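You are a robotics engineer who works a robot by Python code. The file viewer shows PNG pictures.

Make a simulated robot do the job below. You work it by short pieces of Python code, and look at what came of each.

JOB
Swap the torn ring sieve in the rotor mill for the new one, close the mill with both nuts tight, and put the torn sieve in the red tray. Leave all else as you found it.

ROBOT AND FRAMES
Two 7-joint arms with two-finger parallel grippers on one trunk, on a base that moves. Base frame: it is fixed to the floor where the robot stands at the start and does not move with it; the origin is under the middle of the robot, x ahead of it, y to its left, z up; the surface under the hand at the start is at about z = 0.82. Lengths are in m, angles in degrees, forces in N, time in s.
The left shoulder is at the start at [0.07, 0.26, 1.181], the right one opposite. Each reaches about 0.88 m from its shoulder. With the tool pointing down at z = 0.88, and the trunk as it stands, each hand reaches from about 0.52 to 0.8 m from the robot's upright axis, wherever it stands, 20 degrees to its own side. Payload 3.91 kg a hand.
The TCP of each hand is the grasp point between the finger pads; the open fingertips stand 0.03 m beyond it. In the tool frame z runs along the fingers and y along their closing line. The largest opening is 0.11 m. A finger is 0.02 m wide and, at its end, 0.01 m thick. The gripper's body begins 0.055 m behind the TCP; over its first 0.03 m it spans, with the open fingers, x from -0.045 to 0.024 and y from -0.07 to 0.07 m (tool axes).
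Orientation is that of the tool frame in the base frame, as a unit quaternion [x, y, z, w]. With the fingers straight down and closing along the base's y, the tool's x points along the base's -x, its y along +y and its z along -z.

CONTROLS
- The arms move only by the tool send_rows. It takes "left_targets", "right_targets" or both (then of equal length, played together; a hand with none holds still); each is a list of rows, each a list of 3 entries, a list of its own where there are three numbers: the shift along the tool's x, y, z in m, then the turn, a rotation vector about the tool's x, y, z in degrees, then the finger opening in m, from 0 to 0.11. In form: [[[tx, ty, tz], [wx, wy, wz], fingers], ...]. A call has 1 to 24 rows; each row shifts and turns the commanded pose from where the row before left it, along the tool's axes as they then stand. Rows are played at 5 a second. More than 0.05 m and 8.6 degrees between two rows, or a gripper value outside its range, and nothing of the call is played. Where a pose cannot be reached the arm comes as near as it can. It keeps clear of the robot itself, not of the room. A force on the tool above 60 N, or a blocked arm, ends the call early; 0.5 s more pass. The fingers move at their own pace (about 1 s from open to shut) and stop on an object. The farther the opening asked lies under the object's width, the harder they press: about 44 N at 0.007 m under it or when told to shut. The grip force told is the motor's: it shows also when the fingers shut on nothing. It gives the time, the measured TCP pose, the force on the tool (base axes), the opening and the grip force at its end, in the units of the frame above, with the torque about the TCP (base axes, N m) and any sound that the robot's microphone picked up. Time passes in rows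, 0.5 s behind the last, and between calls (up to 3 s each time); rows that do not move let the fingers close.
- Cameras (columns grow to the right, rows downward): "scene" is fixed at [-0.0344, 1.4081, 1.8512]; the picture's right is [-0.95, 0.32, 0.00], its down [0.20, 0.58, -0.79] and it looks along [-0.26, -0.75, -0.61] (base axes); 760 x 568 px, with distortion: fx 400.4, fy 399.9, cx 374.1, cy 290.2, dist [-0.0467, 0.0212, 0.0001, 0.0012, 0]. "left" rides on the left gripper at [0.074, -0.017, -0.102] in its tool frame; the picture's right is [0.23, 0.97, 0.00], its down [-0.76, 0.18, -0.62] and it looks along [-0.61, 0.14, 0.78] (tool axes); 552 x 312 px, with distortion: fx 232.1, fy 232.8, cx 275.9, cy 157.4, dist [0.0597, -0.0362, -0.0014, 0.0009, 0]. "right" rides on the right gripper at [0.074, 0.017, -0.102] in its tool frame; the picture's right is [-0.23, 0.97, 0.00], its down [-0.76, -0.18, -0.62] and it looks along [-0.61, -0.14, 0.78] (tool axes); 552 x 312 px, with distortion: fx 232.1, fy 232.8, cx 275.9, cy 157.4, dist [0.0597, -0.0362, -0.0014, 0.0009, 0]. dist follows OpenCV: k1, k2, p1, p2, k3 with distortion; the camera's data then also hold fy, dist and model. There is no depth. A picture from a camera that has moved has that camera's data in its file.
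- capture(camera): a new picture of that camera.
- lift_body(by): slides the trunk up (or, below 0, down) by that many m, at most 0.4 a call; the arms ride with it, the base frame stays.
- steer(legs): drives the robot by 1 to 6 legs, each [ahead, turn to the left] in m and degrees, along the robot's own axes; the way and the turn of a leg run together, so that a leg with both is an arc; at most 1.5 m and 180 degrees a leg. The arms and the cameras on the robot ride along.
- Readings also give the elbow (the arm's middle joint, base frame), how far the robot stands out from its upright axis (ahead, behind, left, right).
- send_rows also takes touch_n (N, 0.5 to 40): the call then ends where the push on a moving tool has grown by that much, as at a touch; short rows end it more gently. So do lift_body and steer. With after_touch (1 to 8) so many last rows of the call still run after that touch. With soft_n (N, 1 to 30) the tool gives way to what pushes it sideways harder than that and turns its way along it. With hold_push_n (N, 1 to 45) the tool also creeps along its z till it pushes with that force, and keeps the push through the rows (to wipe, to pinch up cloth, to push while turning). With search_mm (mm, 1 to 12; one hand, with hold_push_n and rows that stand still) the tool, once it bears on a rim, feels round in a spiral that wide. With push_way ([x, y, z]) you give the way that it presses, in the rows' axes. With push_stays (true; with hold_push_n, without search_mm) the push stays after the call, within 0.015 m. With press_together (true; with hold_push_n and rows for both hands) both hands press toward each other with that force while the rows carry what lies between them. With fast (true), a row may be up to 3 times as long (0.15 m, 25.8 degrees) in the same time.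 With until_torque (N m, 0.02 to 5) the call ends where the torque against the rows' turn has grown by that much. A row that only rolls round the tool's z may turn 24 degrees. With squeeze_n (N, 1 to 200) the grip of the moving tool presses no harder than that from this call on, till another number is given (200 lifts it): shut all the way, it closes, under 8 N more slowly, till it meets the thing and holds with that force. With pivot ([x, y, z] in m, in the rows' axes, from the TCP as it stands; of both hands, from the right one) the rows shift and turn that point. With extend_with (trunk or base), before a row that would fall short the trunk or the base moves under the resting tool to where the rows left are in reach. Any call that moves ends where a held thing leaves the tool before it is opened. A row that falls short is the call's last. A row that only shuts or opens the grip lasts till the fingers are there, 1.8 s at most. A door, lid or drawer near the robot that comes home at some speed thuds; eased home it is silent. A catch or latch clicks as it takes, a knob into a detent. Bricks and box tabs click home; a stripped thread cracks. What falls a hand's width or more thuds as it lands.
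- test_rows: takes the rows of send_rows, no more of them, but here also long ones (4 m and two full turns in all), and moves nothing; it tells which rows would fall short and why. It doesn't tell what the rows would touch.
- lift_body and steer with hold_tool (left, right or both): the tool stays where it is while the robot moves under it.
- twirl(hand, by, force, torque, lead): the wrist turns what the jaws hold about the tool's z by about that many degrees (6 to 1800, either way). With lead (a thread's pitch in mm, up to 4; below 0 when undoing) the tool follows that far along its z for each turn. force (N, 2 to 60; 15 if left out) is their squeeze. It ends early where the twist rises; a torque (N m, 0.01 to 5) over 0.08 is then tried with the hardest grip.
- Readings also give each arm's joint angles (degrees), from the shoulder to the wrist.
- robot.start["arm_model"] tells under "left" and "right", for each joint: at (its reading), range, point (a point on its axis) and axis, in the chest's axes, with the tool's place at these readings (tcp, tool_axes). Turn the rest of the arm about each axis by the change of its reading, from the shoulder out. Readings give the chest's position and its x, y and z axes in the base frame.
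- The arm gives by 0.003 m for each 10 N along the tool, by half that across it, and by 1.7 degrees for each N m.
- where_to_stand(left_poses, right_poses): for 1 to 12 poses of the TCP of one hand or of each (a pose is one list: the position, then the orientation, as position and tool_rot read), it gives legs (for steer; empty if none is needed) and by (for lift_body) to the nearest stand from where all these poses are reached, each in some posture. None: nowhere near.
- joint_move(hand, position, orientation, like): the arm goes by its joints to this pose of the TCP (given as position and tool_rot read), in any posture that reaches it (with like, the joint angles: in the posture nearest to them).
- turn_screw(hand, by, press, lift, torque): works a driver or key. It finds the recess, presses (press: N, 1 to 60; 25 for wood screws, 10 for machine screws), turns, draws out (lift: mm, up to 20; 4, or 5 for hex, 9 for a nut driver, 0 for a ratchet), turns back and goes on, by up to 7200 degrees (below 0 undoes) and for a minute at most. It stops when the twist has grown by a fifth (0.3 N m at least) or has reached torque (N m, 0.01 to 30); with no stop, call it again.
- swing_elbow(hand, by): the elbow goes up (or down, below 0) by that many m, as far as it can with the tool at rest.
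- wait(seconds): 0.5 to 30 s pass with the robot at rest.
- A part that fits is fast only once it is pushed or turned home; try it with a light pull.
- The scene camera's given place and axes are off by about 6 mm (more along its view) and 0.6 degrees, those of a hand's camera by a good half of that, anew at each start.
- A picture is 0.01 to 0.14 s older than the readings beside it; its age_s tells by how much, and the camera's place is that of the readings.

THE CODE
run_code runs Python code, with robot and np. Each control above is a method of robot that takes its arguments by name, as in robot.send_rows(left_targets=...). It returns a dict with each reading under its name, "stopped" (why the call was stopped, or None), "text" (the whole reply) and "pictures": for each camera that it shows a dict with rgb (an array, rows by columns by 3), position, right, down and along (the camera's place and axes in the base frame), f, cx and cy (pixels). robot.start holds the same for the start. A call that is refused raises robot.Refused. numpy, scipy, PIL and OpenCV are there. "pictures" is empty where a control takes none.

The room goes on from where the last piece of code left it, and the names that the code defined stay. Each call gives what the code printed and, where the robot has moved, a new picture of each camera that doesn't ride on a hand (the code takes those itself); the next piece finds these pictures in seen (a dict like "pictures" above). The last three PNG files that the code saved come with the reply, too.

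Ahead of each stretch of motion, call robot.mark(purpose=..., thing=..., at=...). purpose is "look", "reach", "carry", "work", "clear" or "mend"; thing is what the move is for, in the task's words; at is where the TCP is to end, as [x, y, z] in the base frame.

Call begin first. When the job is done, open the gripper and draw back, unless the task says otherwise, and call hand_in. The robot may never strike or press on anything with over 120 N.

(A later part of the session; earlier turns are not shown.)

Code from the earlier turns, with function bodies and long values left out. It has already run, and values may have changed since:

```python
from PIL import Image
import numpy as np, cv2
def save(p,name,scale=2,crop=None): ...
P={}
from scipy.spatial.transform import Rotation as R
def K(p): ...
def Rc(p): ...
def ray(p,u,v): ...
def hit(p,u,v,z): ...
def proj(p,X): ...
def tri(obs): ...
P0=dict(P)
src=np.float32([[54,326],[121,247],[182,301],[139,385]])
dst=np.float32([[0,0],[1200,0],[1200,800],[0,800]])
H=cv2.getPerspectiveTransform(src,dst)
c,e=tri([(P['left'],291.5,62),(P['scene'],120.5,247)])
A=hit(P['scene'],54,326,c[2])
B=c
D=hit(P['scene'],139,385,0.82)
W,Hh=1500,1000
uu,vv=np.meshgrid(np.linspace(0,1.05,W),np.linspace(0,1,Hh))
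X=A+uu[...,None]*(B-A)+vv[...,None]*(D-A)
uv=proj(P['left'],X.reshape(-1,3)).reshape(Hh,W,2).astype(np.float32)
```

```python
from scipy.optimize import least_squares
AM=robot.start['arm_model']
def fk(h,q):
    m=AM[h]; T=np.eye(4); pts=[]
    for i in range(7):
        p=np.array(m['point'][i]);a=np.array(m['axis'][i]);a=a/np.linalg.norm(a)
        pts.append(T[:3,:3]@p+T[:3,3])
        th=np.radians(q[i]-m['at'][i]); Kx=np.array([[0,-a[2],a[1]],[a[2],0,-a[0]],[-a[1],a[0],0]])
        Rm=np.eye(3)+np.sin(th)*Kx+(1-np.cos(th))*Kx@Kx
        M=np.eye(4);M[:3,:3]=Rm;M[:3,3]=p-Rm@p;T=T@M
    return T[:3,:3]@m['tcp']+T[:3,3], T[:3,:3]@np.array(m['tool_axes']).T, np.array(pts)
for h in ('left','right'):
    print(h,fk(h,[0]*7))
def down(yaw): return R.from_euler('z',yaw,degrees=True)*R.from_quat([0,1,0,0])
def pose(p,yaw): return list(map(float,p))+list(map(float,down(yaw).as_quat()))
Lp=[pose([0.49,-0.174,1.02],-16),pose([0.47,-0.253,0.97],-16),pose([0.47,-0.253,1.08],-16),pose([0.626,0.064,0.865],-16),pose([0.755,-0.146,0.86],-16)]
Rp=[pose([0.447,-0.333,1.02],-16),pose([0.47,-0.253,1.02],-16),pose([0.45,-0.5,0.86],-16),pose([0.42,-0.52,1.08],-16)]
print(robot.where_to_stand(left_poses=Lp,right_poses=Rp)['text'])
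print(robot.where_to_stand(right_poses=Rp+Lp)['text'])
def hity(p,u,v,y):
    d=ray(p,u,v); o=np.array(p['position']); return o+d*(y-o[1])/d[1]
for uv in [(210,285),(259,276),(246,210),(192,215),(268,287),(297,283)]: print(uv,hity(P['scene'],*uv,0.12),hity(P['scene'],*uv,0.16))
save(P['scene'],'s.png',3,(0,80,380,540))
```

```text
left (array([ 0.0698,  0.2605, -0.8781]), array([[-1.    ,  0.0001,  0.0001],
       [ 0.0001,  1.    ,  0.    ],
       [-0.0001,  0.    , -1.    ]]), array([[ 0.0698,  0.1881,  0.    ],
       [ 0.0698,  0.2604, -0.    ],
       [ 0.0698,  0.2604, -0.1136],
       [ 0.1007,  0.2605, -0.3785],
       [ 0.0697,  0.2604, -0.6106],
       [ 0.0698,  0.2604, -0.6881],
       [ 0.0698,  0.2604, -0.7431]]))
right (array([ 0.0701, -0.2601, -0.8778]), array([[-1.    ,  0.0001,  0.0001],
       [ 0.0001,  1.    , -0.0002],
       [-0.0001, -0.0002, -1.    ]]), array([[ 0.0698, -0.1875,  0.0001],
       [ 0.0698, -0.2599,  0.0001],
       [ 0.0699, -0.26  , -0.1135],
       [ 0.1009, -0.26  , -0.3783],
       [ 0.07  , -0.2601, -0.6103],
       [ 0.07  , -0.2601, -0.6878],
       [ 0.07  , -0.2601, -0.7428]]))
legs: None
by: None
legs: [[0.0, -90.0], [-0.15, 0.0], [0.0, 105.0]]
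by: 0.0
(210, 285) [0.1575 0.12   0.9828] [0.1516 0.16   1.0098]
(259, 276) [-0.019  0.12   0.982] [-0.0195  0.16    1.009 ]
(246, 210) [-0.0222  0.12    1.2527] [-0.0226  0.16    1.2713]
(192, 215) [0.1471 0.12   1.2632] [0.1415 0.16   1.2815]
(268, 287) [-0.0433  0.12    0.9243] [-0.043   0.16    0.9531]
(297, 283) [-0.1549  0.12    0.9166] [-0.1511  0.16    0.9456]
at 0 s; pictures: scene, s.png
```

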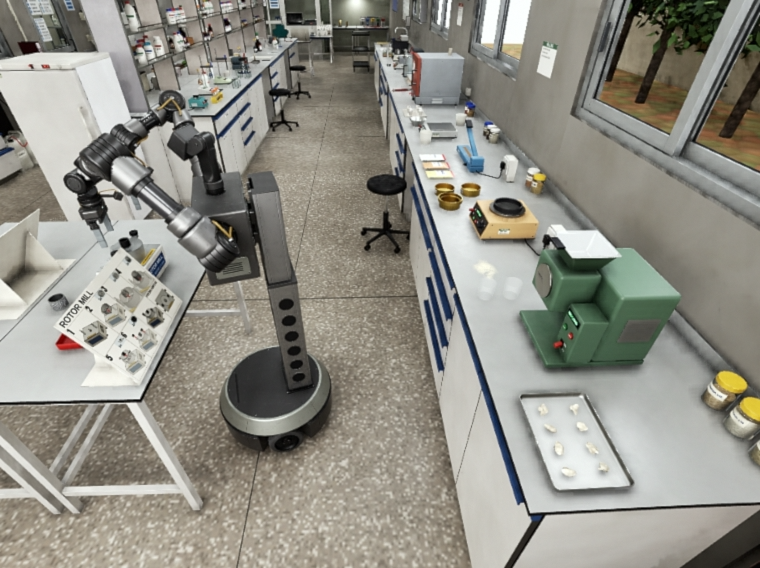

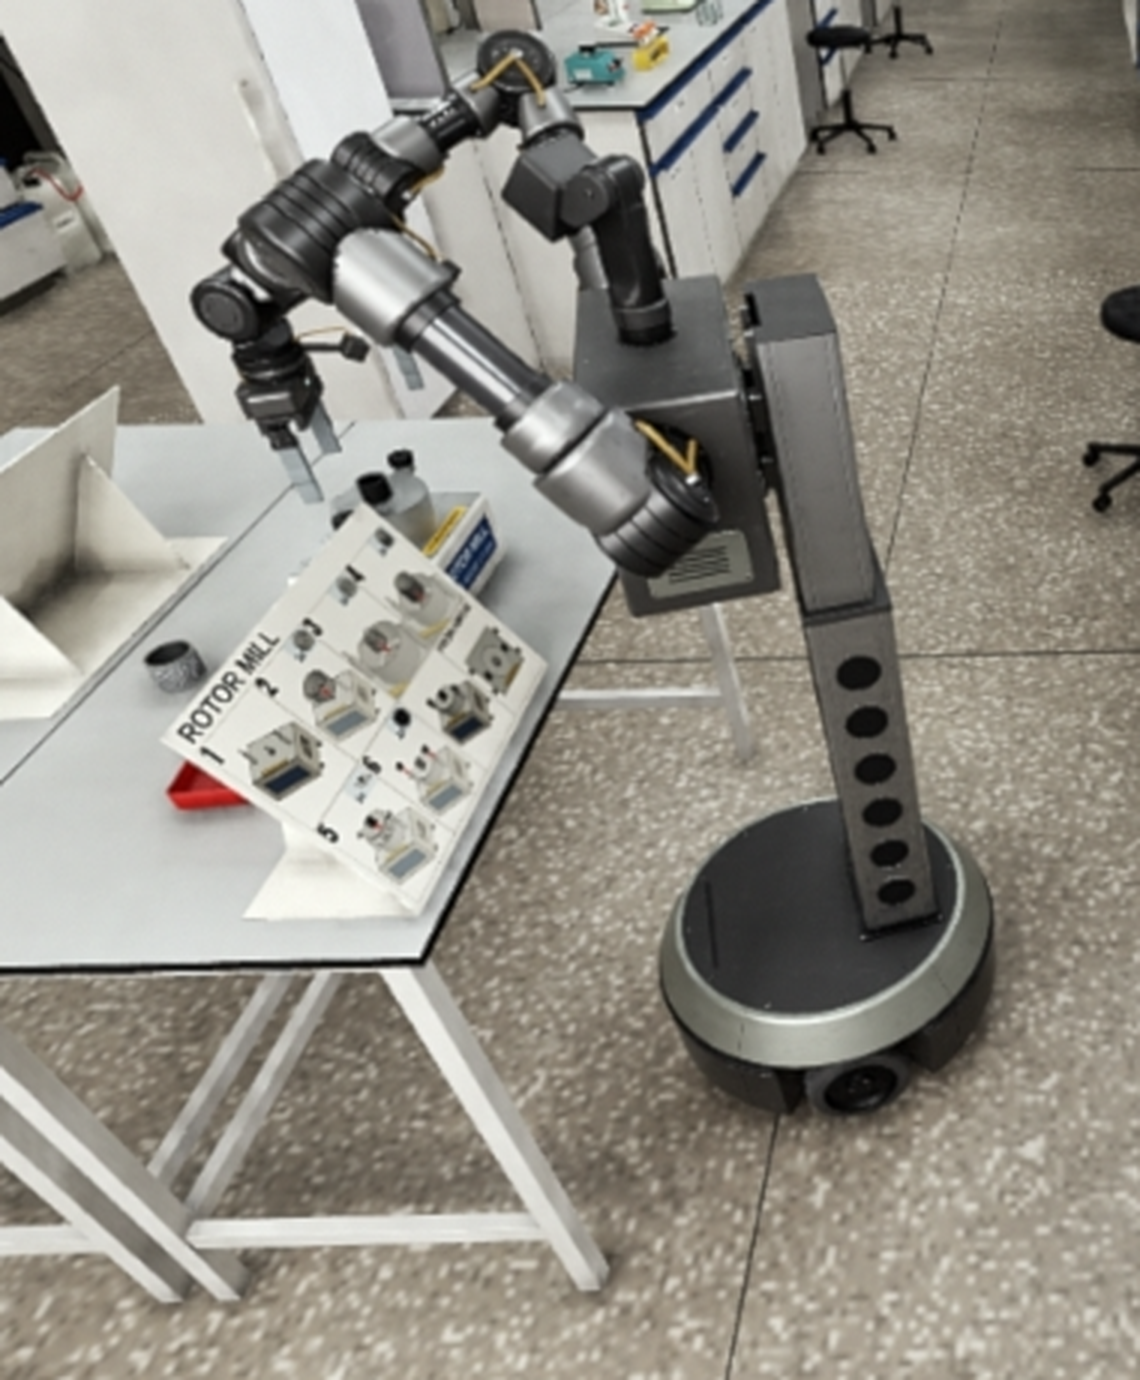

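```python
def axes0(h):
    m=AM[h];Rm=R.identity();out=[]
    for i in range(7):
        a=np.array(m['axis'][i]);a=a/np.linalg.norm(a);out.append(Rm.apply(a))
        Rm=Rm*R.from_rotvec(a*np.radians(-m['at'][i]))
    return np.round(np.array(out))
AX={h:axes0(h) for h in AM};print(AX)
RG=np.array(AM['left']['range'])
def rot(a,th):
    Kx=np.array([[0,-a[2],a[1]],[a[2],0,-a[0]],[-a[1],a[0],0]]);return np.eye(3)+np.sin(th)*Kx+(1-np.cos(th))*Kx@Kx
E0=np.array([0.031,0,-0.3784]);F0=np.array([-0.031,0,-0.3096])
q4s=np.radians(np.linspace(11,150,600))
def wrap(a): return (a+180)%360-180
def iks(h,p,Rt,stand,n=72):
    # stand: x,y,heading,chest z ; returns array of solutions, margins, elbow, wrist, shoulder (base frame)
    Rb=rot([0,0,1],np.radians(stand[2]));ob=np.array([stand[0],stand[1],stand[3]])
    ax=AX[h];S=np.array([0.07,0.26 if h=='left' else -0.26,0])
    Rt=Rb.T@Rt;W=Rb.T@(np.array(p)-ob)-0.19*Rt[:,2];d=np.linalg.norm(W-S)
    g=np.radians(np.linspace(0,150,151));ds=DS[h]
    i0=np.argmax(ds)
    if d>ds[i0] or d<ds[-1]: return None
    q4=np.interp(-d,-ds[i0:],g[i0:]);w0=E0+rot(ax[3],q4)@F0;u=(W-S)/d;w0n=w0/np.linalg.norm(w0)
    c=np.cross(w0n,u);R0=rot(c/np.linalg.norm(c),np.arctan2(np.linalg.norm(c),w0n@u))
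    Rs=R.from_rotvec(np.outer(np.linspace(0,2*np.pi,n,endpoint=False),u))*R.from_matrix(R0)
    e=Rs.as_euler('YXZ',degrees=True);e2=np.c_[e[:,0]+180,180-e[:,1],e[:,2]+180]
    sg=np.array([ax[0][1],ax[1][0],ax[2][2]])
    Rw=(Rs*R.from_matrix(rot(ax[3],q4))).inv()*R.from_matrix(Rt@np.diag([-1,1,-1]))
    w=Rw.as_euler('ZYZ',degrees=True);w2=np.c_[w[:,0]+180,-w[:,1],w[:,2]+180];sw=np.array([ax[4][2],ax[5][1],ax[6][2]])
    Q=np.vstack([np.c_[wrap(a*sg),np.full(n,np.degrees(q4)),wrap(b*sw)] for a in (e,e2) for b in (w,w2)])
    El=np.tile((Rs.apply(E0)+S)@Rb.T+ob,(4,1))
    mg=np.minimum(Q-RG[:,0],RG[:,1]-Q)
    return Q,mg,El,Rb@W+ob,Rb@S+ob
DS={h:np.array([np.linalg.norm(E0+rot(AX[h][3],t)@F0) for t in np.radians(np.linspace(0,150,151))]) for h in AM}
cA,cB,cC=np.array([0.545,0.35,1.10]),np.array([0.422,-0.055,1.10]),np.array([0.30,-0.03,0.82])
CARD=np.array([cB+s*(cA-cB)+t*(cC-cB) for s in np.linspace(0,1,22) for t in np.linspace(0,1,8)])
def segd(a,b,Pts):
    t=np.clip((Pts-a)@(b-a)/((b-a)@(b-a)),0,1);return np.linalg.norm(Pts-a-t[:,None]*(b-a),axis=1).min()
def best(h,p,yaw,stand):
    r=iks(h,p,down(yaw).as_matrix(),stand)
    if r is None: return None
    Q,mg,El,W,S=r;m=mg[:,:6].min(1);m=np.where(El[:,2]>W[2],m,-99);i=np.argmax(m)
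    return round(m[i]),np.round(Q[i]),El[i],round(min(segd(S,El[i],CARD),segd(El[i],W,CARD)),3)
TG={'nutL':[0.49,-0.174,1.025],'nutR':[0.447,-0.333,1.025],'mill':[0.47,-0.253,0.98],'millhi':[0.47,-0.253,1.08],'tray':[0.635,0.06,0.87],'new':[0.755,-0.146,0.87],'side':[0.45,-0.5,0.86],'side2':[0.62,-0.09,0.86]}
import warnings;warnings.filterwarnings('ignore')
for st in [(0,0,0,1.18),(0.08,0,0,1.25),(0.12,0,0,1.3),(0.1,-0.015,-16,1.25),(0.13,-0.02,-16,1.3),(0.08,-0.02,-28,1.28),(0,0,-30,1.2),(0.12,-0.03,-28,1.33)]:
    print(st)
    for k,p in TG.items():
        print('  %7s'%k,*[str(best(h,p,-16,st)).replace('array','').replace(' ','') for h in ('left','right')])
```

```text
176)) (8,([130.,46.,-135.,136.,0.,-62.,93.]),([0.3801,-0.5147,1.4122]),np.float64(0.265))
     tray (38,([74.,15.,-99.,83.,0.,-76.,55.]),([0.5075,0.3312,1.1438]),np.float64(0.029)) (21,([68.,-2.,-89.,66.,0.,-83.,85.]),([0.4996,-0.2159,1.1087]),np.float64(0.141))
      new None (37,([73.,14.,-90.,53.,0.,-76.,57.]),([0.5081,-0.3184,1.1383]),np.float64(0.257))
     side None (31,([69.,83.,-104.,113.,0.,-60.,52.]),([0.2211,-0.6313,1.2148]),np.float64(0.372))
    side2 (17,([66.,-6.,-88.,63.,0.,-83.,54.]),([0.4906,0.1888,1.0981]),np.float64(0.005)) (42,([77.,19.,-105.,88.,0.,-70.,89.]),([0.5059,-0.3575,1.1605]),np.float64(0.198))
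(0.12, 0, 0, 1.3)
     nutL (8,([79.,-15.,-94.,90.,0.,-89.,89.]),([0.5403,0.1328,1.2276]),np.float64(0.137)) (8,([113.,26.,-137.,136.,0.,-50.,120.]),([0.5191,-0.4093,1.4165]),np.float64(0.179))
     nutR (-20,([73.,-43.,-91.,49.,0.,-90.,77.]),([0.4322,-0.0223,1.2239]),np.float64(0.124)) (0,([119.,-21.,146.,144.,0.,-43.,-103.]),([0.5182,-0.1416,1.4497]),np.float64(0.291))
     mill (-5,([68.,-28.,-93.,71.,0.,-90.,83.]),([0.4879,0.0575,1.1802]),np.float64(0.086)) (6,([106.,43.,-141.,138.,0.,-55.,114.]),([0.4772,-0.5018,1.3568]),np.float64(0.215))
   millhi (-5,([86.,-28.,-92.,75.,0.,-89.,87.]),([0.5092,0.0556,1.278]),np.float64(0.181)) (0,([129.,40.,-146.,144.,0.,-50.,106.]),([0.4401,-0.4898,1.4696]),np.float64(0.265))
     tray (39,([68.,16.,-100.,87.,0.,-73.,60.]),([0.5337,0.3372,1.1585]),np.float64(0.048)) (22,([62.,-1.,-91.,71.,0.,-81.,90.]),([0.5242,-0.2237,1.1234]),np.float64(0.157))
      new None (40,([68.,17.,-91.,61.,0.,-73.,63.]),([0.5327,-0.3405,1.1578]),np.float64(0.279))
     side None (31,([69.,82.,-115.,113.,0.,-50.,58.]),([0.2602,-0.6309,1.2589]),np.float64(0.369))
    side2 (18,([60.,-5.,-90.,67.,0.,-81.,59.]),([0.514,0.1957,1.1129]),np.float64(0.019)) (43,([68.,21.,-102.,92.,0.,-72.,93.]),([0.5254,-0.3663,1.1574]),np.float64(0.202))
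(0.1, -0.015, -16, 1.25)
     nutL (28,([88.,5.,-94.,106.,0.,-86.,101.]),([0.6046,0.1145,1.2357]),np.float64(0.141)) (26,([112.,12.,-120.,118.,0.,-58.,98.]),([0.4223,-0.4331,1.3734]),np.float64(0.179))
     nutR (3,([86.,-20.,-92.,74.,0.,-88.,94.]),([0.5256,-0.0321,1.2253]),np.float64(0.132)) (15,([118.,37.,-132.,129.,0.,-58.,83.]),([0.3179,-0.5635,1.3793]),np.float64(0.302))
     mill (16,([79.,-7.,-92.,91.,0.,-89.,98.]),([0.5692,0.0417,1.1804]),np.float64(0.1)) (20,([107.,23.,-126.,124.,0.,-57.,96.]),([0.3932,-0.5023,1.3397]),np.float64(0.215))
   millhi (16,([94.,-7.,-90.,93.,0.,-89.,99.]),([0.5748,0.04,1.2728]),np.float64(0.165)) (19,([125.,23.,-128.,125.,0.,-55.,86.]),([0.3545,-0.4862,1.4406]),np.float64(0.265))
     tray (38,([70.,41.,-95.,106.,0.,-77.,68.]),([0.5755,0.3542,1.142]),np.float64(0.049)) (-5,([65.,-28.,-89.,40.,0.,-82.,70.]),([0.432,-0.1688,1.1172]),np.float64(0.083))
      new (25,([73.,2.,-91.,46.,0.,-77.,45.]),([0.5829,0.1016,1.1367]),np.float64(0.067)) None
     side None (37,([74.,60.,-104.,107.,0.,-66.,52.]),([0.2063,-0.6411,1.1825]),np.float64(0.426))
    side2 (41,([76.,18.,-105.,91.,0.,-72.,77.]),([0.6063,0.2026,1.1548]),np.float64(0.079)) (21,([66.,-2.,-89.,72.,0.,-84.,75.]),([0.4381,-0.3383,1.0952]),np.float64(0.184))
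(0.13, -0.02, -16, 1.3)
     nutL (27,([82.,4.,-97.,109.,0.,-86.,106.]),([0.6284,0.1034,1.2415]),np.float64(0.163)) (22,([105.,11.,-122.,122.,0.,-58.,108.]),([0.4662,-0.4359,1.3813]),np.float64(0.179))
     nutR (2,([77.,-21.,-92.,77.,0.,-90.,98.]),([0.5452,-0.0378,1.2219]),np.float64(0.145)) (11,([110.,37.,-134.,133.,0.,-57.,93.]),([0.3588,-0.5753,1.3892]),np.float64(0.302))
     mill (15,([70.,-8.,-92.,93.,0.,-92.,100.]),([0.5811,0.0376,1.1704]),np.float64(0.11)) (17,([100.,23.,-128.,127.,0.,-57.,104.]),([0.4326,-0.5083,1.3439]),np.float64(0.215))
   millhi (15,([88.,-8.,-93.,97.,0.,-88.,105.]),([0.6017,0.0286,1.2835]),np.float64(0.19)) (13,([122.,19.,-133.,131.,0.,-48.,97.]),([0.4048,-0.478,1.4748]),np.float64(0.265))
     tray (37,([63.,41.,-96.,107.,0.,-74.,71.]),([0.5912,0.3521,1.1577]),np.float64(0.072)) (-3,([58.,-26.,-88.,43.,0.,-80.,72.]),([0.4446,-0.1766,1.1277]),np.float64(0.094))
      new (27,([68.,4.,-92.,51.,0.,-73.,49.]),([0.6054,0.1093,1.1561]),np.float64(0.101)) (5,([67.,-18.,-90.,20.,0.,-72.,40.]),([0.4759,-0.2369,1.1632]),np.float64(0.198))
     side None (37,([65.,61.,-102.,107.,0.,-62.,54.]),([0.2215,-0.644,1.2045]),np.float64(0.427))
    side2 (41,([67.,18.,-101.,92.,0.,-73.,79.]),([0.618,0.2044,1.1507]),np.float64(0.092)) (22,([60.,-1.,-92.,74.,0.,-81.,77.]),([0.4509,-0.3437,1.1119]),np.float64(0.187))
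(0.08, -0.02, -28, 1.28)
     nutL (28,([86.,21.,-97.,116.,0.,-84.,108.]),([0.6343,0.0995,1.2493]),np.float64(0.162)) (27,([84.,4.,-95.,101.,0.,-86.,86.]),([0.3563,-0.4538,1.2406]),np.float64(0.179))
     nutR (19,([83.,-4.,-92.,87.,0.,-88.,102.]),([0.5671,-0.0464,1.2311]),np.float64(0.149)) (31,([100.,24.,-115.,113.,0.,-68.,75.]),([0.2715,-0.5619,1.3316]),np.float64(0.302))
     mill (31,([81.,8.,-98.,101.,0.,-82.,106.]),([0.6054,0.023,1.2179]),np.float64(0.142)) (37,([87.,14.,-105.,107.,0.,-76.,82.]),([0.3199,-0.5132,1.2512]),np.float64(0.215))
   millhi (31,([96.,8.,-98.,104.,0.,-81.,107.]),([0.6089,0.0219,1.314]),np.float64(0.199)) (35,([106.,13.,-110.,109.,0.,-70.,80.]),([0.315,-0.5031,1.3711]),np.float64(0.265))
     tray (34,([48.,56.,-74.,110.,0.,-80.,65.]),([0.5632,0.3548,1.129]),np.float64(0.034)) None
      new (45,([73.,22.,-99.,60.,0.,-70.,53.]),([0.6219,0.1123,1.1713]),np.float64(0.109)) None
     side None (45,([72.,38.,-102.,90.,0.,-67.,44.]),([0.1872,-0.6074,1.1775]),np.float64(0.449))
    side2 (44,([70.,35.,-100.,98.,0.,-71.,80.]),([0.6233,0.201,1.16]),np.float64(0.097)) (-2,([63.,-25.,-91.,38.,0.,-77.,54.]),([0.3671,-0.2528,1.1295]),np.float64(0.137))
(0, 0, -30, 1.2)
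     nutL (38,([105.,24.,-107.,105.,0.,77.,-88.]),([0.5553,0.1229,1.2814]),np.float64(0.161)) (20,([94.,-3.,-93.,81.,0.,-88.,69.]),([0.281,-0.4042,1.2257]),np.float64(0.179))
     nutR (23,([95.,-0.,-95.,76.,0.,-87.,90.]),([0.5006,-0.0269,1.2303]),np.float64(0.124)) (38,([105.,17.,-109.,93.,0.,-75.,58.]),([0.2021,-0.5113,1.286]),np.float64(0.302))
     mill (35,([95.,12.,-102.,92.,0.,-79.,93.]),([0.5404,0.0448,1.2264]),np.float64(0.12)) (31,([93.,8.,-100.,88.,0.,-81.,66.]),([0.2488,-0.4666,1.2173]),np.float64(0.215))
   millhi (34,([108.,12.,-103.,91.,0.,-81.,90.]),([0.5261,0.0504,1.31]),np.float64(0.181)) (30,([106.,7.,-100.,87.,0.,-83.,63.]),([0.2384,-0.4587,1.3]),np.float64(0.265))
     tray (42,([83.,57.,-105.,102.,0.,-71.,61.]),([0.5392,0.3366,1.1656]),np.float64(0.055)) None
      new (36,([78.,16.,-90.,38.,0.,-79.,36.]),([0.5434,0.0736,1.1218]),np.float64(0.038)) None
     side None (42,([83.,27.,-105.,73.,0.,-71.,33.]),([0.1609,-0.5578,1.1496]),np.float64(0.449))
    side2 (42,([81.,36.,-101.,90.,0.,-73.,69.]),([0.5657,0.2021,1.1423]),np.float64(0.052)) None
(0.12, -0.03, -28, 1.33)
     nutL (25,([74.,19.,-94.,119.,0.,-89.,113.]),([0.6605,0.086,1.2278]),np.float64(0.169)) (28,([78.,5.,-98.,107.,0.,-85.,92.]),([0.3877,-0.4658,1.2493]),np.float64(0.179))
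     nutR (18,([73.,-5.,-91.,90.,0.,-91.,107.]),([0.5906,-0.0571,1.2212]),np.float64(0.165)) (25,([98.,23.,-122.,119.,0.,-62.,83.]),([0.315,-0.5712,1.3655]),np.float64(0.302))
     mill (30,([74.,7.,-100.,103.,0.,-82.,111.]),([0.6315,0.0077,1.2225]),np.float64(0.17)) (32,([84.,14.,-112.,112.,0.,-70.,89.]),([0.3585,-0.5215,1.281]),np.float64(0.215))
   millhi (30,([86.,7.,-96.,109.,0.,85.,-66.]),([0.6449,0.0027,1.2992]),np.float64(0.215)) (27,([107.,10.,-120.,117.,0.,-59.,89.]),([0.3631,-0.4984,1.4285]),np.float64(0.265))
     tray (32,([33.,54.,-65.,112.,0.,-80.,66.]),([0.5669,0.3551,1.1313]),np.float64(0.038)) None
      new (46,([68.,23.,-99.,66.,0.,-66.,59.]),([0.6537,0.1175,1.1908]),np.float64(0.148)) None
     side None (48,([62.,41.,-97.,92.,0.,-67.,46.]),([0.1932,-0.6157,1.1823]),np.float64(0.449))
    side2 (44,([63.,34.,-101.,100.,0.,-69.,85.]),([0.6481,0.1947,1.1724]),np.float64(0.129)) (1,([56.,-22.,-91.,46.,0.,-77.,60.]),([0.3861,-0.276,1.1367]),np.float64(0.151))
at 0 s; pictures: none, as the robot has not moved
```

```python
def rng(h,p,yaw,stand,mm=5,alt=False):
    r=iks(h,p,down(yaw).as_matrix(),stand,n=120)
    if r is None: return 'far'
    Q,mg,El,W,S=r;m=mg[:,:6].min(1);ok=(m>mm)&(El[:,2]>W[2])&(Q[:,5]>0)&((Q[:,1]>90) if alt else (Q[:,1]<90))
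    if not ok.any(): return 'none'
    idx=np.where(ok)[0];hi=idx[np.argmax(El[idx,2])];b=idx[np.argmax(m[idx])]
    f=lambda i:'%.2f/%.2f'%(El[i,2],min(segd(S,El[i],CARD),segd(El[i],W,CARD)))
    return 'm%d best %s hi %s %s'%(m[b],f(b),f(hi),np.round(Q[b]).astype(int))
print(iks('left',robot.start['left_position'],down(0).as_matrix(),(0,0,0,1.181))[0].shape)
for h in ('left','right'):
    Q=iks(h,robot.start[h+'_position'],down(0).as_matrix(),(0,0,0,1.181),n=720)[0]
    print(Q[np.argmin(np.abs(Q-robot.start[h+'_joint angles']).sum(1))])
for st in [(0.08,-0.02,-28,1.28),(0.12,-0.025,-24,1.35),(0.14,-0.03,-24,1.40)]:
    print(st)
    for k in ('nutL','mill','millhi','tray','new','side2'): print('  L %7s'%k,rng('left',TG[k],-16,st))
    for k in ('nutR','mill','millhi','side'): print('  R %7s'%k,rng('right',TG[k],-16,st),'| alt',rng('right',TG[k],-16,st,0,True))
```

```text
(288, 7)
[ 148.3584  -12.1867 -134.6395   91.943     0.       58.3712 -126.1027]
[-15.121  171.9295 -23.8293 124.3116   0.      38.6374 156.2707]
(0.08, -0.02, -28, 1.28)
  L    nutL m28 best 1.25/0.16 hi 1.46/0.18 [ 86  21 -97 116   0  84 -72]
  L    mill m31 best 1.22/0.14 hi 1.42/0.21 [ 82   8 -99 101   0  81 -74]
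  L  millhi m31 best 1.31/0.20 hi 1.50/0.27 [ 95   9 -97 104   0  82 -73]
  L    tray m33 best 1.12/0.03 hi 1.28/0.15 [  45   56  -70  110    0   81 -115]
  L     new m44 best 1.17/0.11 hi 1.26/0.17 [  73   22  -98   60    0   70 -127]
  L   side2 m44 best 1.17/0.10 hi 1.28/0.18 [  71   34 -103   98    0   70  -99]
  R    nutR m30 best 1.33/0.30 hi 1.44/0.30 [ 100   24 -115  113    0   68 -105] | alt none
  R    mill m37 best 1.25/0.22 hi 1.42/0.22 [  86   14 -104  107    0   76  -98] | alt none
  R  millhi m34 best 1.38/0.27 hi 1.51/0.27 [ 106   13 -111  109    0   69 -100] | alt none
  R    side m45 best 1.17/0.45 hi 1.28/0.45 [  72   38 -101   90    0   68 -136] | alt none
(0.12, -0.025, -24, 1.35)
  L    nutL m30 best 1.26/0.17 hi 1.48/0.18 [  77   14 -100  114    0   83  -70]
  L    mill m25 best 1.19/0.14 hi 1.42/0.21 [ 65   2 -94  97   0  89 -76]
  L  millhi m25 best 1.29/0.21 hi 1.51/0.27 [ 81   2 -94 103   0  88 -71]
  L    tray m38 best 1.15/0.06 hi 1.31/0.16 [  42   49  -77  106    0   76 -114]
  L     new m37 best 1.18/0.13 hi 1.27/0.20 [  62   14  -90   55    0   70 -128]
  L   side2 m45 best 1.18/0.13 hi 1.29/0.19 [  62   27 -102   92    0   68  -99]
  R    nutR m22 best 1.37/0.30 hi 1.45/0.30 [  96   29 -124  121    0   61  -94] | alt none
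  R    mill m30 best 1.29/0.22 hi 1.41/0.22 [  83   18 -115  114    0   68  -88] | alt none
  R  millhi m23 best 1.43/0.27 hi 1.52/0.27 [ 105   15 -122  120    0   59  -87] | alt none
  R    side m50 best 1.20/0.45 hi 1.30/0.45 [  58   45  -95   93    0   65 -133] | alt none
(0.14, -0.03, -24, 1.4)
  L    nutL m31 best 1.27/0.17 hi 1.47/0.18 [  70   13 -102  113    0   83  -69]
  L    mill m24 best 1.19/0.15 hi 1.41/0.21 [ 57   2 -93  94   0  89 -78]
  L  millhi m24 best 1.28/0.23 hi 1.51/0.27 [ 72   2 -94 103   0  90 -70]
  L    tray m42 best 1.18/0.08 hi 1.31/0.17 [  36   47  -77  102    0   72 -114]
  L     new m35 best 1.20/0.16 hi 1.28/0.23 [  58   13  -90   51    0   65 -129]
  L   side2 m48 best 1.19/0.14 hi 1.30/0.20 [  54   26  -99   88    0   67 -100]
  R    nutR m22 best 1.36/0.30 hi 1.44/0.30 [  87   30 -122  121    0   63  -91] | alt none
  R    mill m31 best 1.29/0.22 hi 1.41/0.22 [  75   19 -114  112    0   70  -87] | alt none
  R  millhi m22 best 1.43/0.27 hi 1.52/0.27 [  98   14 -124  121    0   59  -81] | alt none
  R    side m52 best 1.21/0.45 hi 1.31/0.45 [  49   44  -91   89    0   62 -135] | alt none
at 0 s; pictures: none, as the robot has not moved
```

```python
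print(AX)
PT={h:fk(h,[0]*7)[2] for h in AM};TC={h:fk(h,[0]*7)[0] for h in AM}
def fkj(h,q):
    Rm=np.eye(3);t=np.zeros(3);ps=np.zeros((7,3));as_=np.zeros((7,3))
    for i in range(7):
        p=PT[h][i];a=AX[h][i];ps[i]=Rm@p+t;as_[i]=Rm@a
        Ri=rot(a,np.radians(q[i]));t=t+Rm@(p-Ri@p);Rm=Rm@Ri
    tc=Rm@TC[h]+t
    return tc,Rm@np.diag([-1.,1,-1]),ps,np.vstack([np.cross(as_,tc-ps).T,as_.T])
def solve(h,p,Rt,q,it=40):
    q=np.array(q,float)
    for _ in range(it):
        tc,Rm,ps,J=fkj(h,q);e=np.r_[p-tc,R.from_matrix(Rt@Rm.T).as_rotvec()]
        if np.linalg.norm(e)<2e-4: return q,ps,J
        dq=np.degrees(J.T@np.linalg.solve(J@J.T+1e-5*np.eye(6),e));q+=dq*min(1,15/np.abs(dq).max())
    return None
def family(h,p,Rt,stand,q0):
    Rb=rot([0,0,1],np.radians(stand[2]));ob=np.array([stand[0],stand[1],stand[3]])
    pc=Rb.T@(np.array(p)-ob);Rc_=Rb.T@Rt;s=solve(h,pc,Rc_,q0,100)
    if s is None: return None
    out=[]
    for sg in (1,-1):
        q,ps,J=s;nv=np.linalg.svd(J)[2][-1]*sg;o=[]
        for k in range(70):
            o.append((q,ps@Rb.T+ob));n2=np.linalg.svd(J)[2][-1];nv=n2*np.sign(n2@nv)
            s2=solve(h,pc,Rc_,q+5*nv,10)
            if s2 is None: break
            q,ps,J=s2
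        out=out[::-1]+o
    return out
def clr(ps): return min(segd(ps[1],ps[3],CARD),segd(ps[3],ps[4],CARD),segd(ps[4],ps[5],CARD))
Q0={'left':[110,10,-115,95,-30,70,-120],'right':[110,20,-115,95,-30,70,-100],'alt':robot.start['right_joint angles']}
def rng(h,p,yaw,stand,q0=None,mm=3):
    F=family(h,p,down(yaw).as_matrix(),stand,Q0[h] if q0 is None else q0)
    if F is None: return 'far'
    Q=np.array([f[0] for f in F]);m=np.minimum(Q-RG[:,0],RG[:,1]-Q)[:,:6].min(1);idx=np.where(m>mm)[0]
    if len(idx)==0: return 'none %d'%m.max()
    ez=np.array([f[1][3,2] for f in F]);hi=idx[np.argmax(ez[idx])];b=idx[np.argmax(m[idx])]
    f=lambda i:'%.2f/%.2f'%(ez[i],clr(F[i][1]))
    return 'm%d best %s %s hi %s %s'%(m[b],f(b),np.round(Q[b]).astype(int),f(hi),np.round(Q[hi]).astype(int))
for st in [(0.06,0,0,1.22),(0.08,-0.02,-28,1.28),(0.12,-0.025,-24,1.35)]:
    print(st)
    for k in ('nutL','mill','millhi','tray','new','side2'): print('  L %7s'%k,rng('left',TG[k],-16,st))
    for k in ('nutR','mill','millhi','side'): print('  R %7s'%k,rng('right',TG[k],-16,st),'\n        alt',rng('right',TG[k],-16,st,Q0['alt']))
```

```text
{'left': array([[ 0., -1.,  0.],
       [ 1., -0.,  0.],
       [-0.,  0.,  1.],
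       [-0., -1.,  0.],
       [ 1., -0.,  0.],
       [ 0., -1.,  0.],
       [-0., -0.,  1.]]), 'right': array([[ 0., -1.,  0.],
       [-1.,  0., -0.],
       [ 0., -0., -1.],
       [-0., -1.,  0.],
       [-1.,  0., -0.],
       [-0., -1.,  0.],
       [ 0., -0., -1.]])}
(0.06, 0, 0, 1.22)
  L    nutL none -4
  L    mill none -21
  L  millhi none -19
  L    tray m22 best 1.24/0.12 [  96    0 -123   73  -59   15 -210] hi 1.29/0.12 [ 104   -6 -143   78  -38   24 -197]
  L     new far
  L   side2 none -1
  R    nutR m8 best 1.39/0.30 [ 134   47 -137  136  -62   11 -174] hi 1.41/0.30 [ 137   44 -144  136  -56   11 -175] 
        alt m8 best 1.43/0.30 [-41 138  32 136 -52  11 185] hi 1.44/0.30 [-38 142  26 135 -46  11 185]
  R    mill m12 best 1.33/0.22 [ 112   38 -117  132  -69    5 -164] hi 1.41/0.22 [ 127   27 -143  132  -45    5 -163] 
        alt none 2
  R  millhi m12 best 1.40/0.27 [ 127   38 -114  132  -71   22 -164] hi 1.49/0.27 [ 144   27 -144  132  -44   22 -163] 
        alt m6 best 1.38/0.27 [-57 140  72 132 -76  22 196] hi 1.42/0.27 [-48 143  58 132 -65  22 197]
  R    side m19 best 1.23/0.38 [ 101   72 -126  110  -65   -5 -218] hi 1.25/0.38 [ 111   69 -141  111  -58   -4 -216] 
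        alt m10 best 1.33/0.38 [-55 131   1 113 -26   2 152] hi 1.35/0.38 [-57 142 -12 113  -9   3 157]
(0.08, -0.02, -28, 1.28)
  L    nutL m27 best 1.41/0.18 [ 113    4 -119  114  -56   10 -151] hi 1.49/0.18 [ 128   -9 -143  115  -24   14 -144]
  L    mill m17 best 1.34/0.21 [ 101   -6 -113   96  -65    9 -157] hi 1.43/0.22 [ 120  -20 -144  100  -24   19 -141]
  L  millhi m18 best 1.43/0.25 [ 115   -5 -111   99  -63   21 -154] hi 1.51/0.27 [ 136  -18 -143  103  -16   30 -138]
  L    tray m24 best 1.26/0.16 [  89   45 -121  108  -60  -10 -197] hi 1.31/0.17 [  99   37 -142  109  -44   -6 -193]
  L     new m22 best 1.23/0.15 [  85    7 -125   46  -60   20 -212] hi 1.26/0.17 [  90    5 -142   53  -44   29 -198]
  L   side2 m25 best 1.25/0.16 [  88   21 -121   94  -59   -4 -186] hi 1.31/0.20 [  98   13 -143   96  -38    3 -177]
  R    nutR m25 best 1.40/0.30 [ 112   11 -121  111  -59   11 -185] hi 1.47/0.30 [ 124    1 -143  112  -31   16 -179] 
        alt none -17
  R    mill m22 best 1.36/0.22 [ 104    0 -118  103  -60    8 -180] hi 1.44/0.22 [ 120  -13 -144  106  -26   15 -169] 
        alt none -28
  R  millhi m23 best 1.45/0.27 [ 118    1 -116  107  -58   20 -177] hi 1.52/0.27 [ 134  -11 -142  109  -22   26 -167] 
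        alt none -28
  R    side m25 best 1.25/0.44 [  88   26 -121   84  -58    1 -223] hi 1.29/0.44 [  96   19 -141   87  -41    8 -214] 
        alt none -16
(0.12, -0.025, -24, 1.35)
  L    nutL m20 best 1.40/0.18 [  99   -2 -115  111  -63    0 -151] hi 1.50/0.18 [ 119  -17 -143  113  -25    6 -142]
  L    mill m10 best 1.33/0.22 [  88  -12 -110   90  -70   -2 -160] hi 1.40/0.22 [ 102  -20 -131   94  -45    9 -149]
  L  millhi m12 best 1.42/0.27 [ 102  -11 -106   98  -70    9 -153] hi 1.51/0.27 [ 121  -20 -130  102  -35   19 -141]
  L    tray m27 best 1.27/0.18 [  78   38 -120  103  -55  -17 -200] hi 1.32/0.18 [  90   29 -144  105  -37  -12 -192]
  L     new m23 best 1.24/0.18 [  75    0 -118   36  -61   13 -219] hi 1.27/0.20 [  82   -2 -142   47  -43   25 -198]
  L   side2 m25 best 1.26/0.20 [  79   14 -121   88  -56  -10 -189] hi 1.31/0.20 [  88    6 -143   90  -37   -2 -178]
  R    nutR m23 best 1.41/0.30 [ 103   17 -123  120  -59   -3 -180] hi 1.48/0.30 [ 114    7 -143  121  -36   -1 -176] 
        alt none -14
  R    mill m24 best 1.37/0.22 [  95    5 -121  111  -60   -6 -174] hi 1.44/0.22 [ 108   -7 -143  113  -33   -1 -168] 
        alt none -25
  R  millhi m25 best 1.47/0.27 [ 110    5 -118  119  -58    6 -168] hi 1.55/0.27 [ 125   -7 -142  120  -27    9 -163] 
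        alt none -22
  R    side m29 best 1.26/0.45 [  77   35 -118   88  -55  -10 -225] hi 1.31/0.45 [  88   27 -142   91  -37   -2 -215] 
        alt none -19
at 0 s; pictures: none, as the robot has not moved
```

```python
print(hit(P['scene'],197,508,0),hit(P['scene'],249,333,0))
S={}
def upd(r,show=True):
    global S
    S={**S,**{k:v for k,v in r.items() if k not in('pictures',)}}
    if show: print(r['text'])
    return r
PICS=[]
def cap(c):
    r=robot.capture(camera=c);p=r['pictures'][c]
    upd(r,False)
    if c!='scene':
        p['tcp']=np.array(S[c+'_position']);p['rot']=np.array(S[c+'_tool_rot'])
    p['cam']=c;PICS.append(p);p['id']=len(PICS)-1
    return p
for c in ('left','right'):
    P0[c]['tcp']=np.array(robot.start[c+'_position']);P0[c]['rot']=np.array(robot.start[c+'_tool_rot']);P0[c]['cam']=c;PICS.append(P0[c]);P0[c]['id']=len(PICS)-1
robot.mark(purpose='reach',thing='rotor mill',at=[0.44,-0.30,1.25])
upd(robot.lift_body(by=0.10))
a=cap('left');b=cap('right')
upd(robot.steer(legs=[[0.085,-30]]))
c=cap('left');d=cap('right')
print(robot.capture(camera='left')['text'])
save(a,'a.png');save(b,'b.png');save(c,'c.png')
```

```text
[0.4609 0.396  0.    ] [ 0.1324 -0.6897  0.    ]
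t: 1.8
left_position: [0.455, -0.061, 1.2527]
left_tool_rot: [0.0, 1.0, 0.0, -0.001]
left_ft_force: [0.5, 0.5, 0.3]
left_wrist_torque: [-0.02, 0.04, -0.01]
left_width: 0.1099
left_gripper_force: 0.0
left_joint angles: [144.9, -12.2, -123.7, 89.4, -40.1, 53.6, -160.1]
left_elbow: [0.2946, 0.156, 1.5703]
right_position: [0.3943, -0.415, 1.2188]
right_tool_rot: [-0.001, 1.0, 0.001, -0.001]
right_ft_force: [-0.1, 0.5, 1.1]
right_wrist_torque: [0.0, 0.02, 0.03]
right_width: 0.1101
right_gripper_force: 0.0
right_joint angles: [-15.2, 135.7, 21.4, 123.5, -62.3, 35.3, 147.5]
right_elbow: [0.1716, -0.5187, 1.5448]
trunk travel left (down, up): [-0.791, 0.149]
robot x, y, heading: [-0.0023, 0.0002, -0.2]
stands out: [0.506, 0.284, 0.327, 0.6]
chest position: [0.0006, -0.0005, 1.2817]
chest axes: [[1.0, 0.0, -0.0007], [0.0, 1.0, 0.0006], [0.0007, -0.0006, 1.0]]
t: 3.9
left_position: [0.4398, -0.3033, 1.2541]
left_tool_rot: [0.262, 0.965, 0.0, 0.0]
left_ft_force: [0.6, 0.0, 0.2]
left_wrist_torque: [-0.03, -0.01, -0.02]
left_width: 0.1099
left_gripper_force: 0.0
left_joint angles: [145.0, -12.2, -123.8, 89.3, -40.2, 53.8, -160.2]
left_elbow: [0.4121, -0.0376, 1.5703]
right_position: [0.21, -0.5752, 1.2212]
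right_tool_rot: [0.262, 0.965, 0.0, 0.0]
right_ft_force: [0.2, 0.0, -0.1]
right_wrist_torque: [-0.02, 0.03, 0.01]
right_width: 0.1101
right_gripper_force: 0.0
right_joint angles: [-15.0, 135.8, 21.4, 123.4, -62.3, 35.5, 147.5]
right_elbow: [-0.0334, -0.5534, 1.5453]
trunk travel left (down, up): [-0.791, 0.149]
robot x, y, heading: [0.0772, -0.0254, -30.5]
stands out: [0.505, 0.284, 0.328, 0.598]
chest position: [0.0805, -0.0215, 1.2809]
chest axes: [[0.8632, -0.5049, 0.0001], [0.5049, 0.8632, -0.0006], [0.0002, 0.0006, 1.0]]
taken
at 4 s; pictures: scene, a.png, b.png, c.png
```

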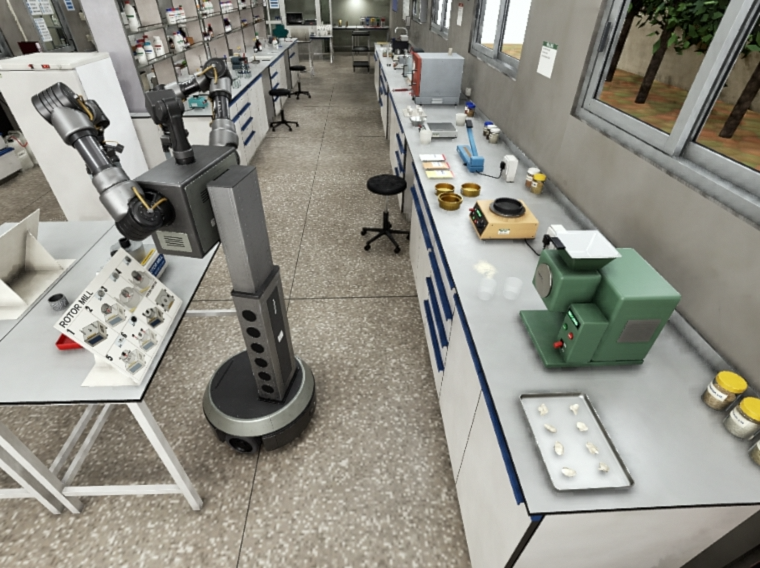

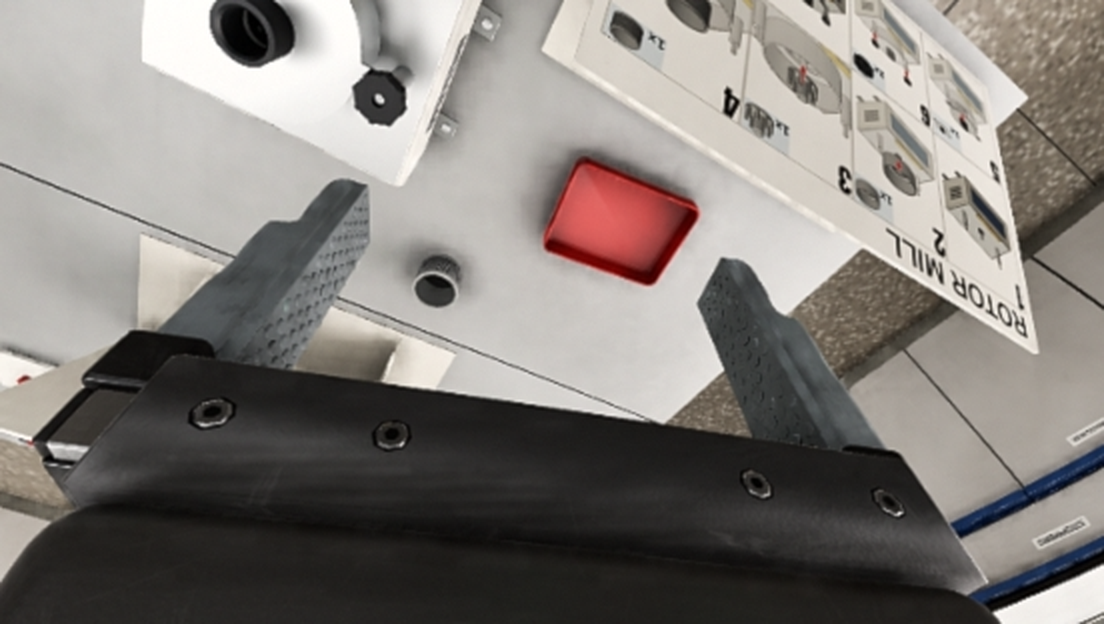

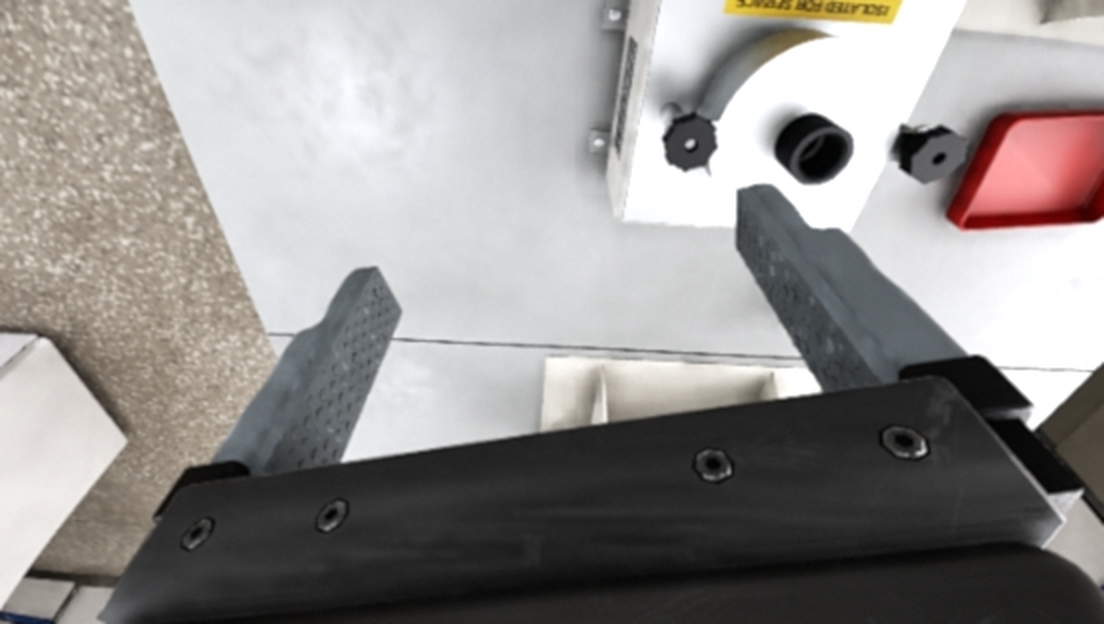

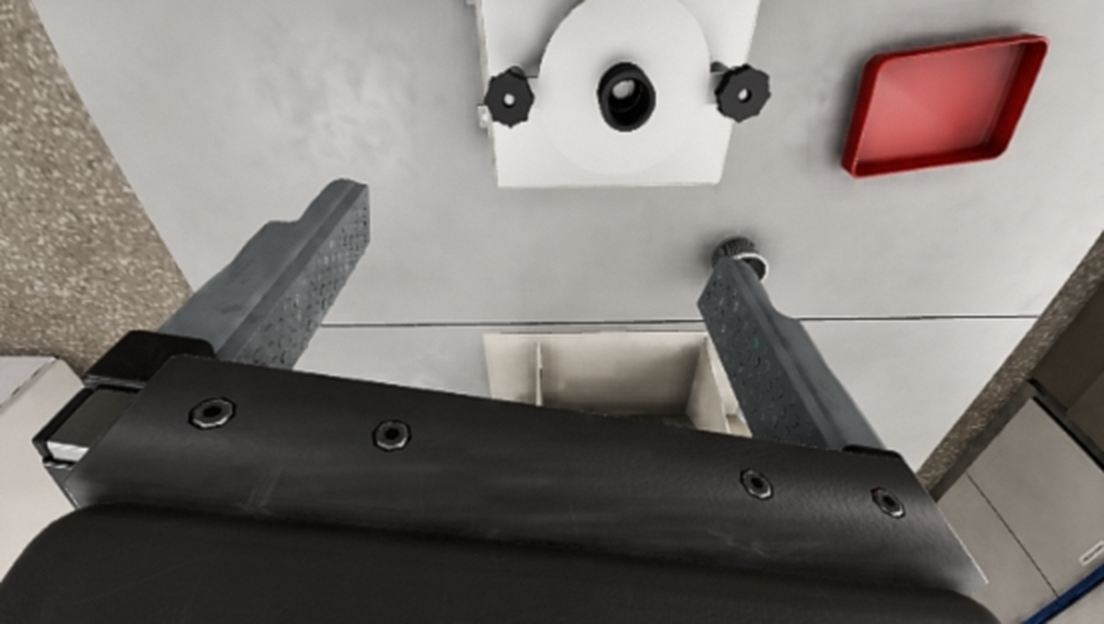

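```python
from PIL import ImageDraw
def zoom(items,name,half=24,sc=10,cols=4):
    n=len(items);cols=min(cols,n);w=2*half*sc;out=Image.new('RGB',(w*cols,w*((n+cols-1)//cols)))
    for i,(p,u,v) in enumerate(items):
        u=int(round(u));v=int(round(v))
        rgb=(255*(p['rgb']/255.)**0.7).astype(np.uint8)
        im=Image.fromarray(rgb).crop((u-half,v-half,u+half,v+half)).resize((w,w),Image.BICUBIC);dr=ImageDraw.Draw(im)
        st=5 if half<=30 else 10
        for x in range(u-half,u+half):
            if x%st==0: X=(x-u+half+.5)*sc;dr.line([(X,0),(X,8)],fill='red');dr.text((X-8,9),str(x),fill='red')
        for y in range(v-half,v+half):
            if y%st==0: Y=(y-v+half+.5)*sc;dr.line([(0,Y),(8,Y)],fill='red');dr.text((10,Y-5),str(y),fill='red')
        out.paste(im,(i%cols*w,i//cols*w))
    out.save(name)
l0,r0,l1,r1,l2,r2=PICS[:6]
h=lambda p,u,v:(p,u/2-0.25,v/2-0.25)
oL=[h(l0,324,149),h(r0,1061,232),h(l1,379,99),h(r1,939,158),h(l2,745,94)]
oR=[h(r1,690,144),h(l2,509,100)]
oF=[h(l0,132,65),h(r0,913,230),h(l1,243,30),h(r1,822,156),h(l2,627,101)]
for o in (oL,oR,oF): print(tri(o))
print('sieve',tri([h(l0,418,340),h(l1,437,289)]))
print('tray',tri([h(l0,587,196),h(l1,582,158),h(l2,870,58)]),tri([h(l0,666,333),h(l1,651,284),h(l2,1001,156)]))
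print('deck corner',tri([h(l1,145,61),h(l2,499,186),h(r1,623,220),h(r0,640,280)]))
print('card',tri([h(l0,582,124),h(l1,546,55)]))
zoom(oL+oR+oF[-1:],'a.png',20,10)
```

```text
(array([ 0.4892, -0.1752,  1.0109]), [array([-1.7, -0.3]), array([-1.3, -1.2]), array([-0.5, -0.9]), array([-1.4, -0.4]), array([3.4, 1.1])])
(array([ 0.4403, -0.333 ,  1.0149]), [array([-0.1,  0.3]), array([-0. , -0.3])])
(array([ 0.4661, -0.2532,  1.0188]), [array([-1.8, -0.8]), array([-1.4, -0.5]), array([-0.8, -1. ]), array([-1.2, -0.1]), array([3.1, 0.7])])
sieve (array([ 0.7488, -0.1445,  0.8673]), [array([0.1, 0. ]), array([-0.1, -0. ])])
tray (array([ 0.5613, -0.0002,  0.8159]), [array([-0.4, -1.5]), array([ 0.5, -0.6]), array([0.5, 2.1])]) (array([0.6914, 0.1287, 0.8468]), [array([-0.8, -0.4]), array([ 0.6, -0.2]), array([0.4, 0.6])])
deck corner (array([ 0.5275, -0.3784,  0.9324]), [array([-1.2, -1.6]), array([1.9, 0.3]), array([-0. ,  0.1]), array([-1.4,  0.4])])
card (array([ 0.409 , -0.0696,  1.1609]), [array([-12.4,   8.1]), array([ 6.8, -4.9])])
at 4 s; pictures: a.png
```

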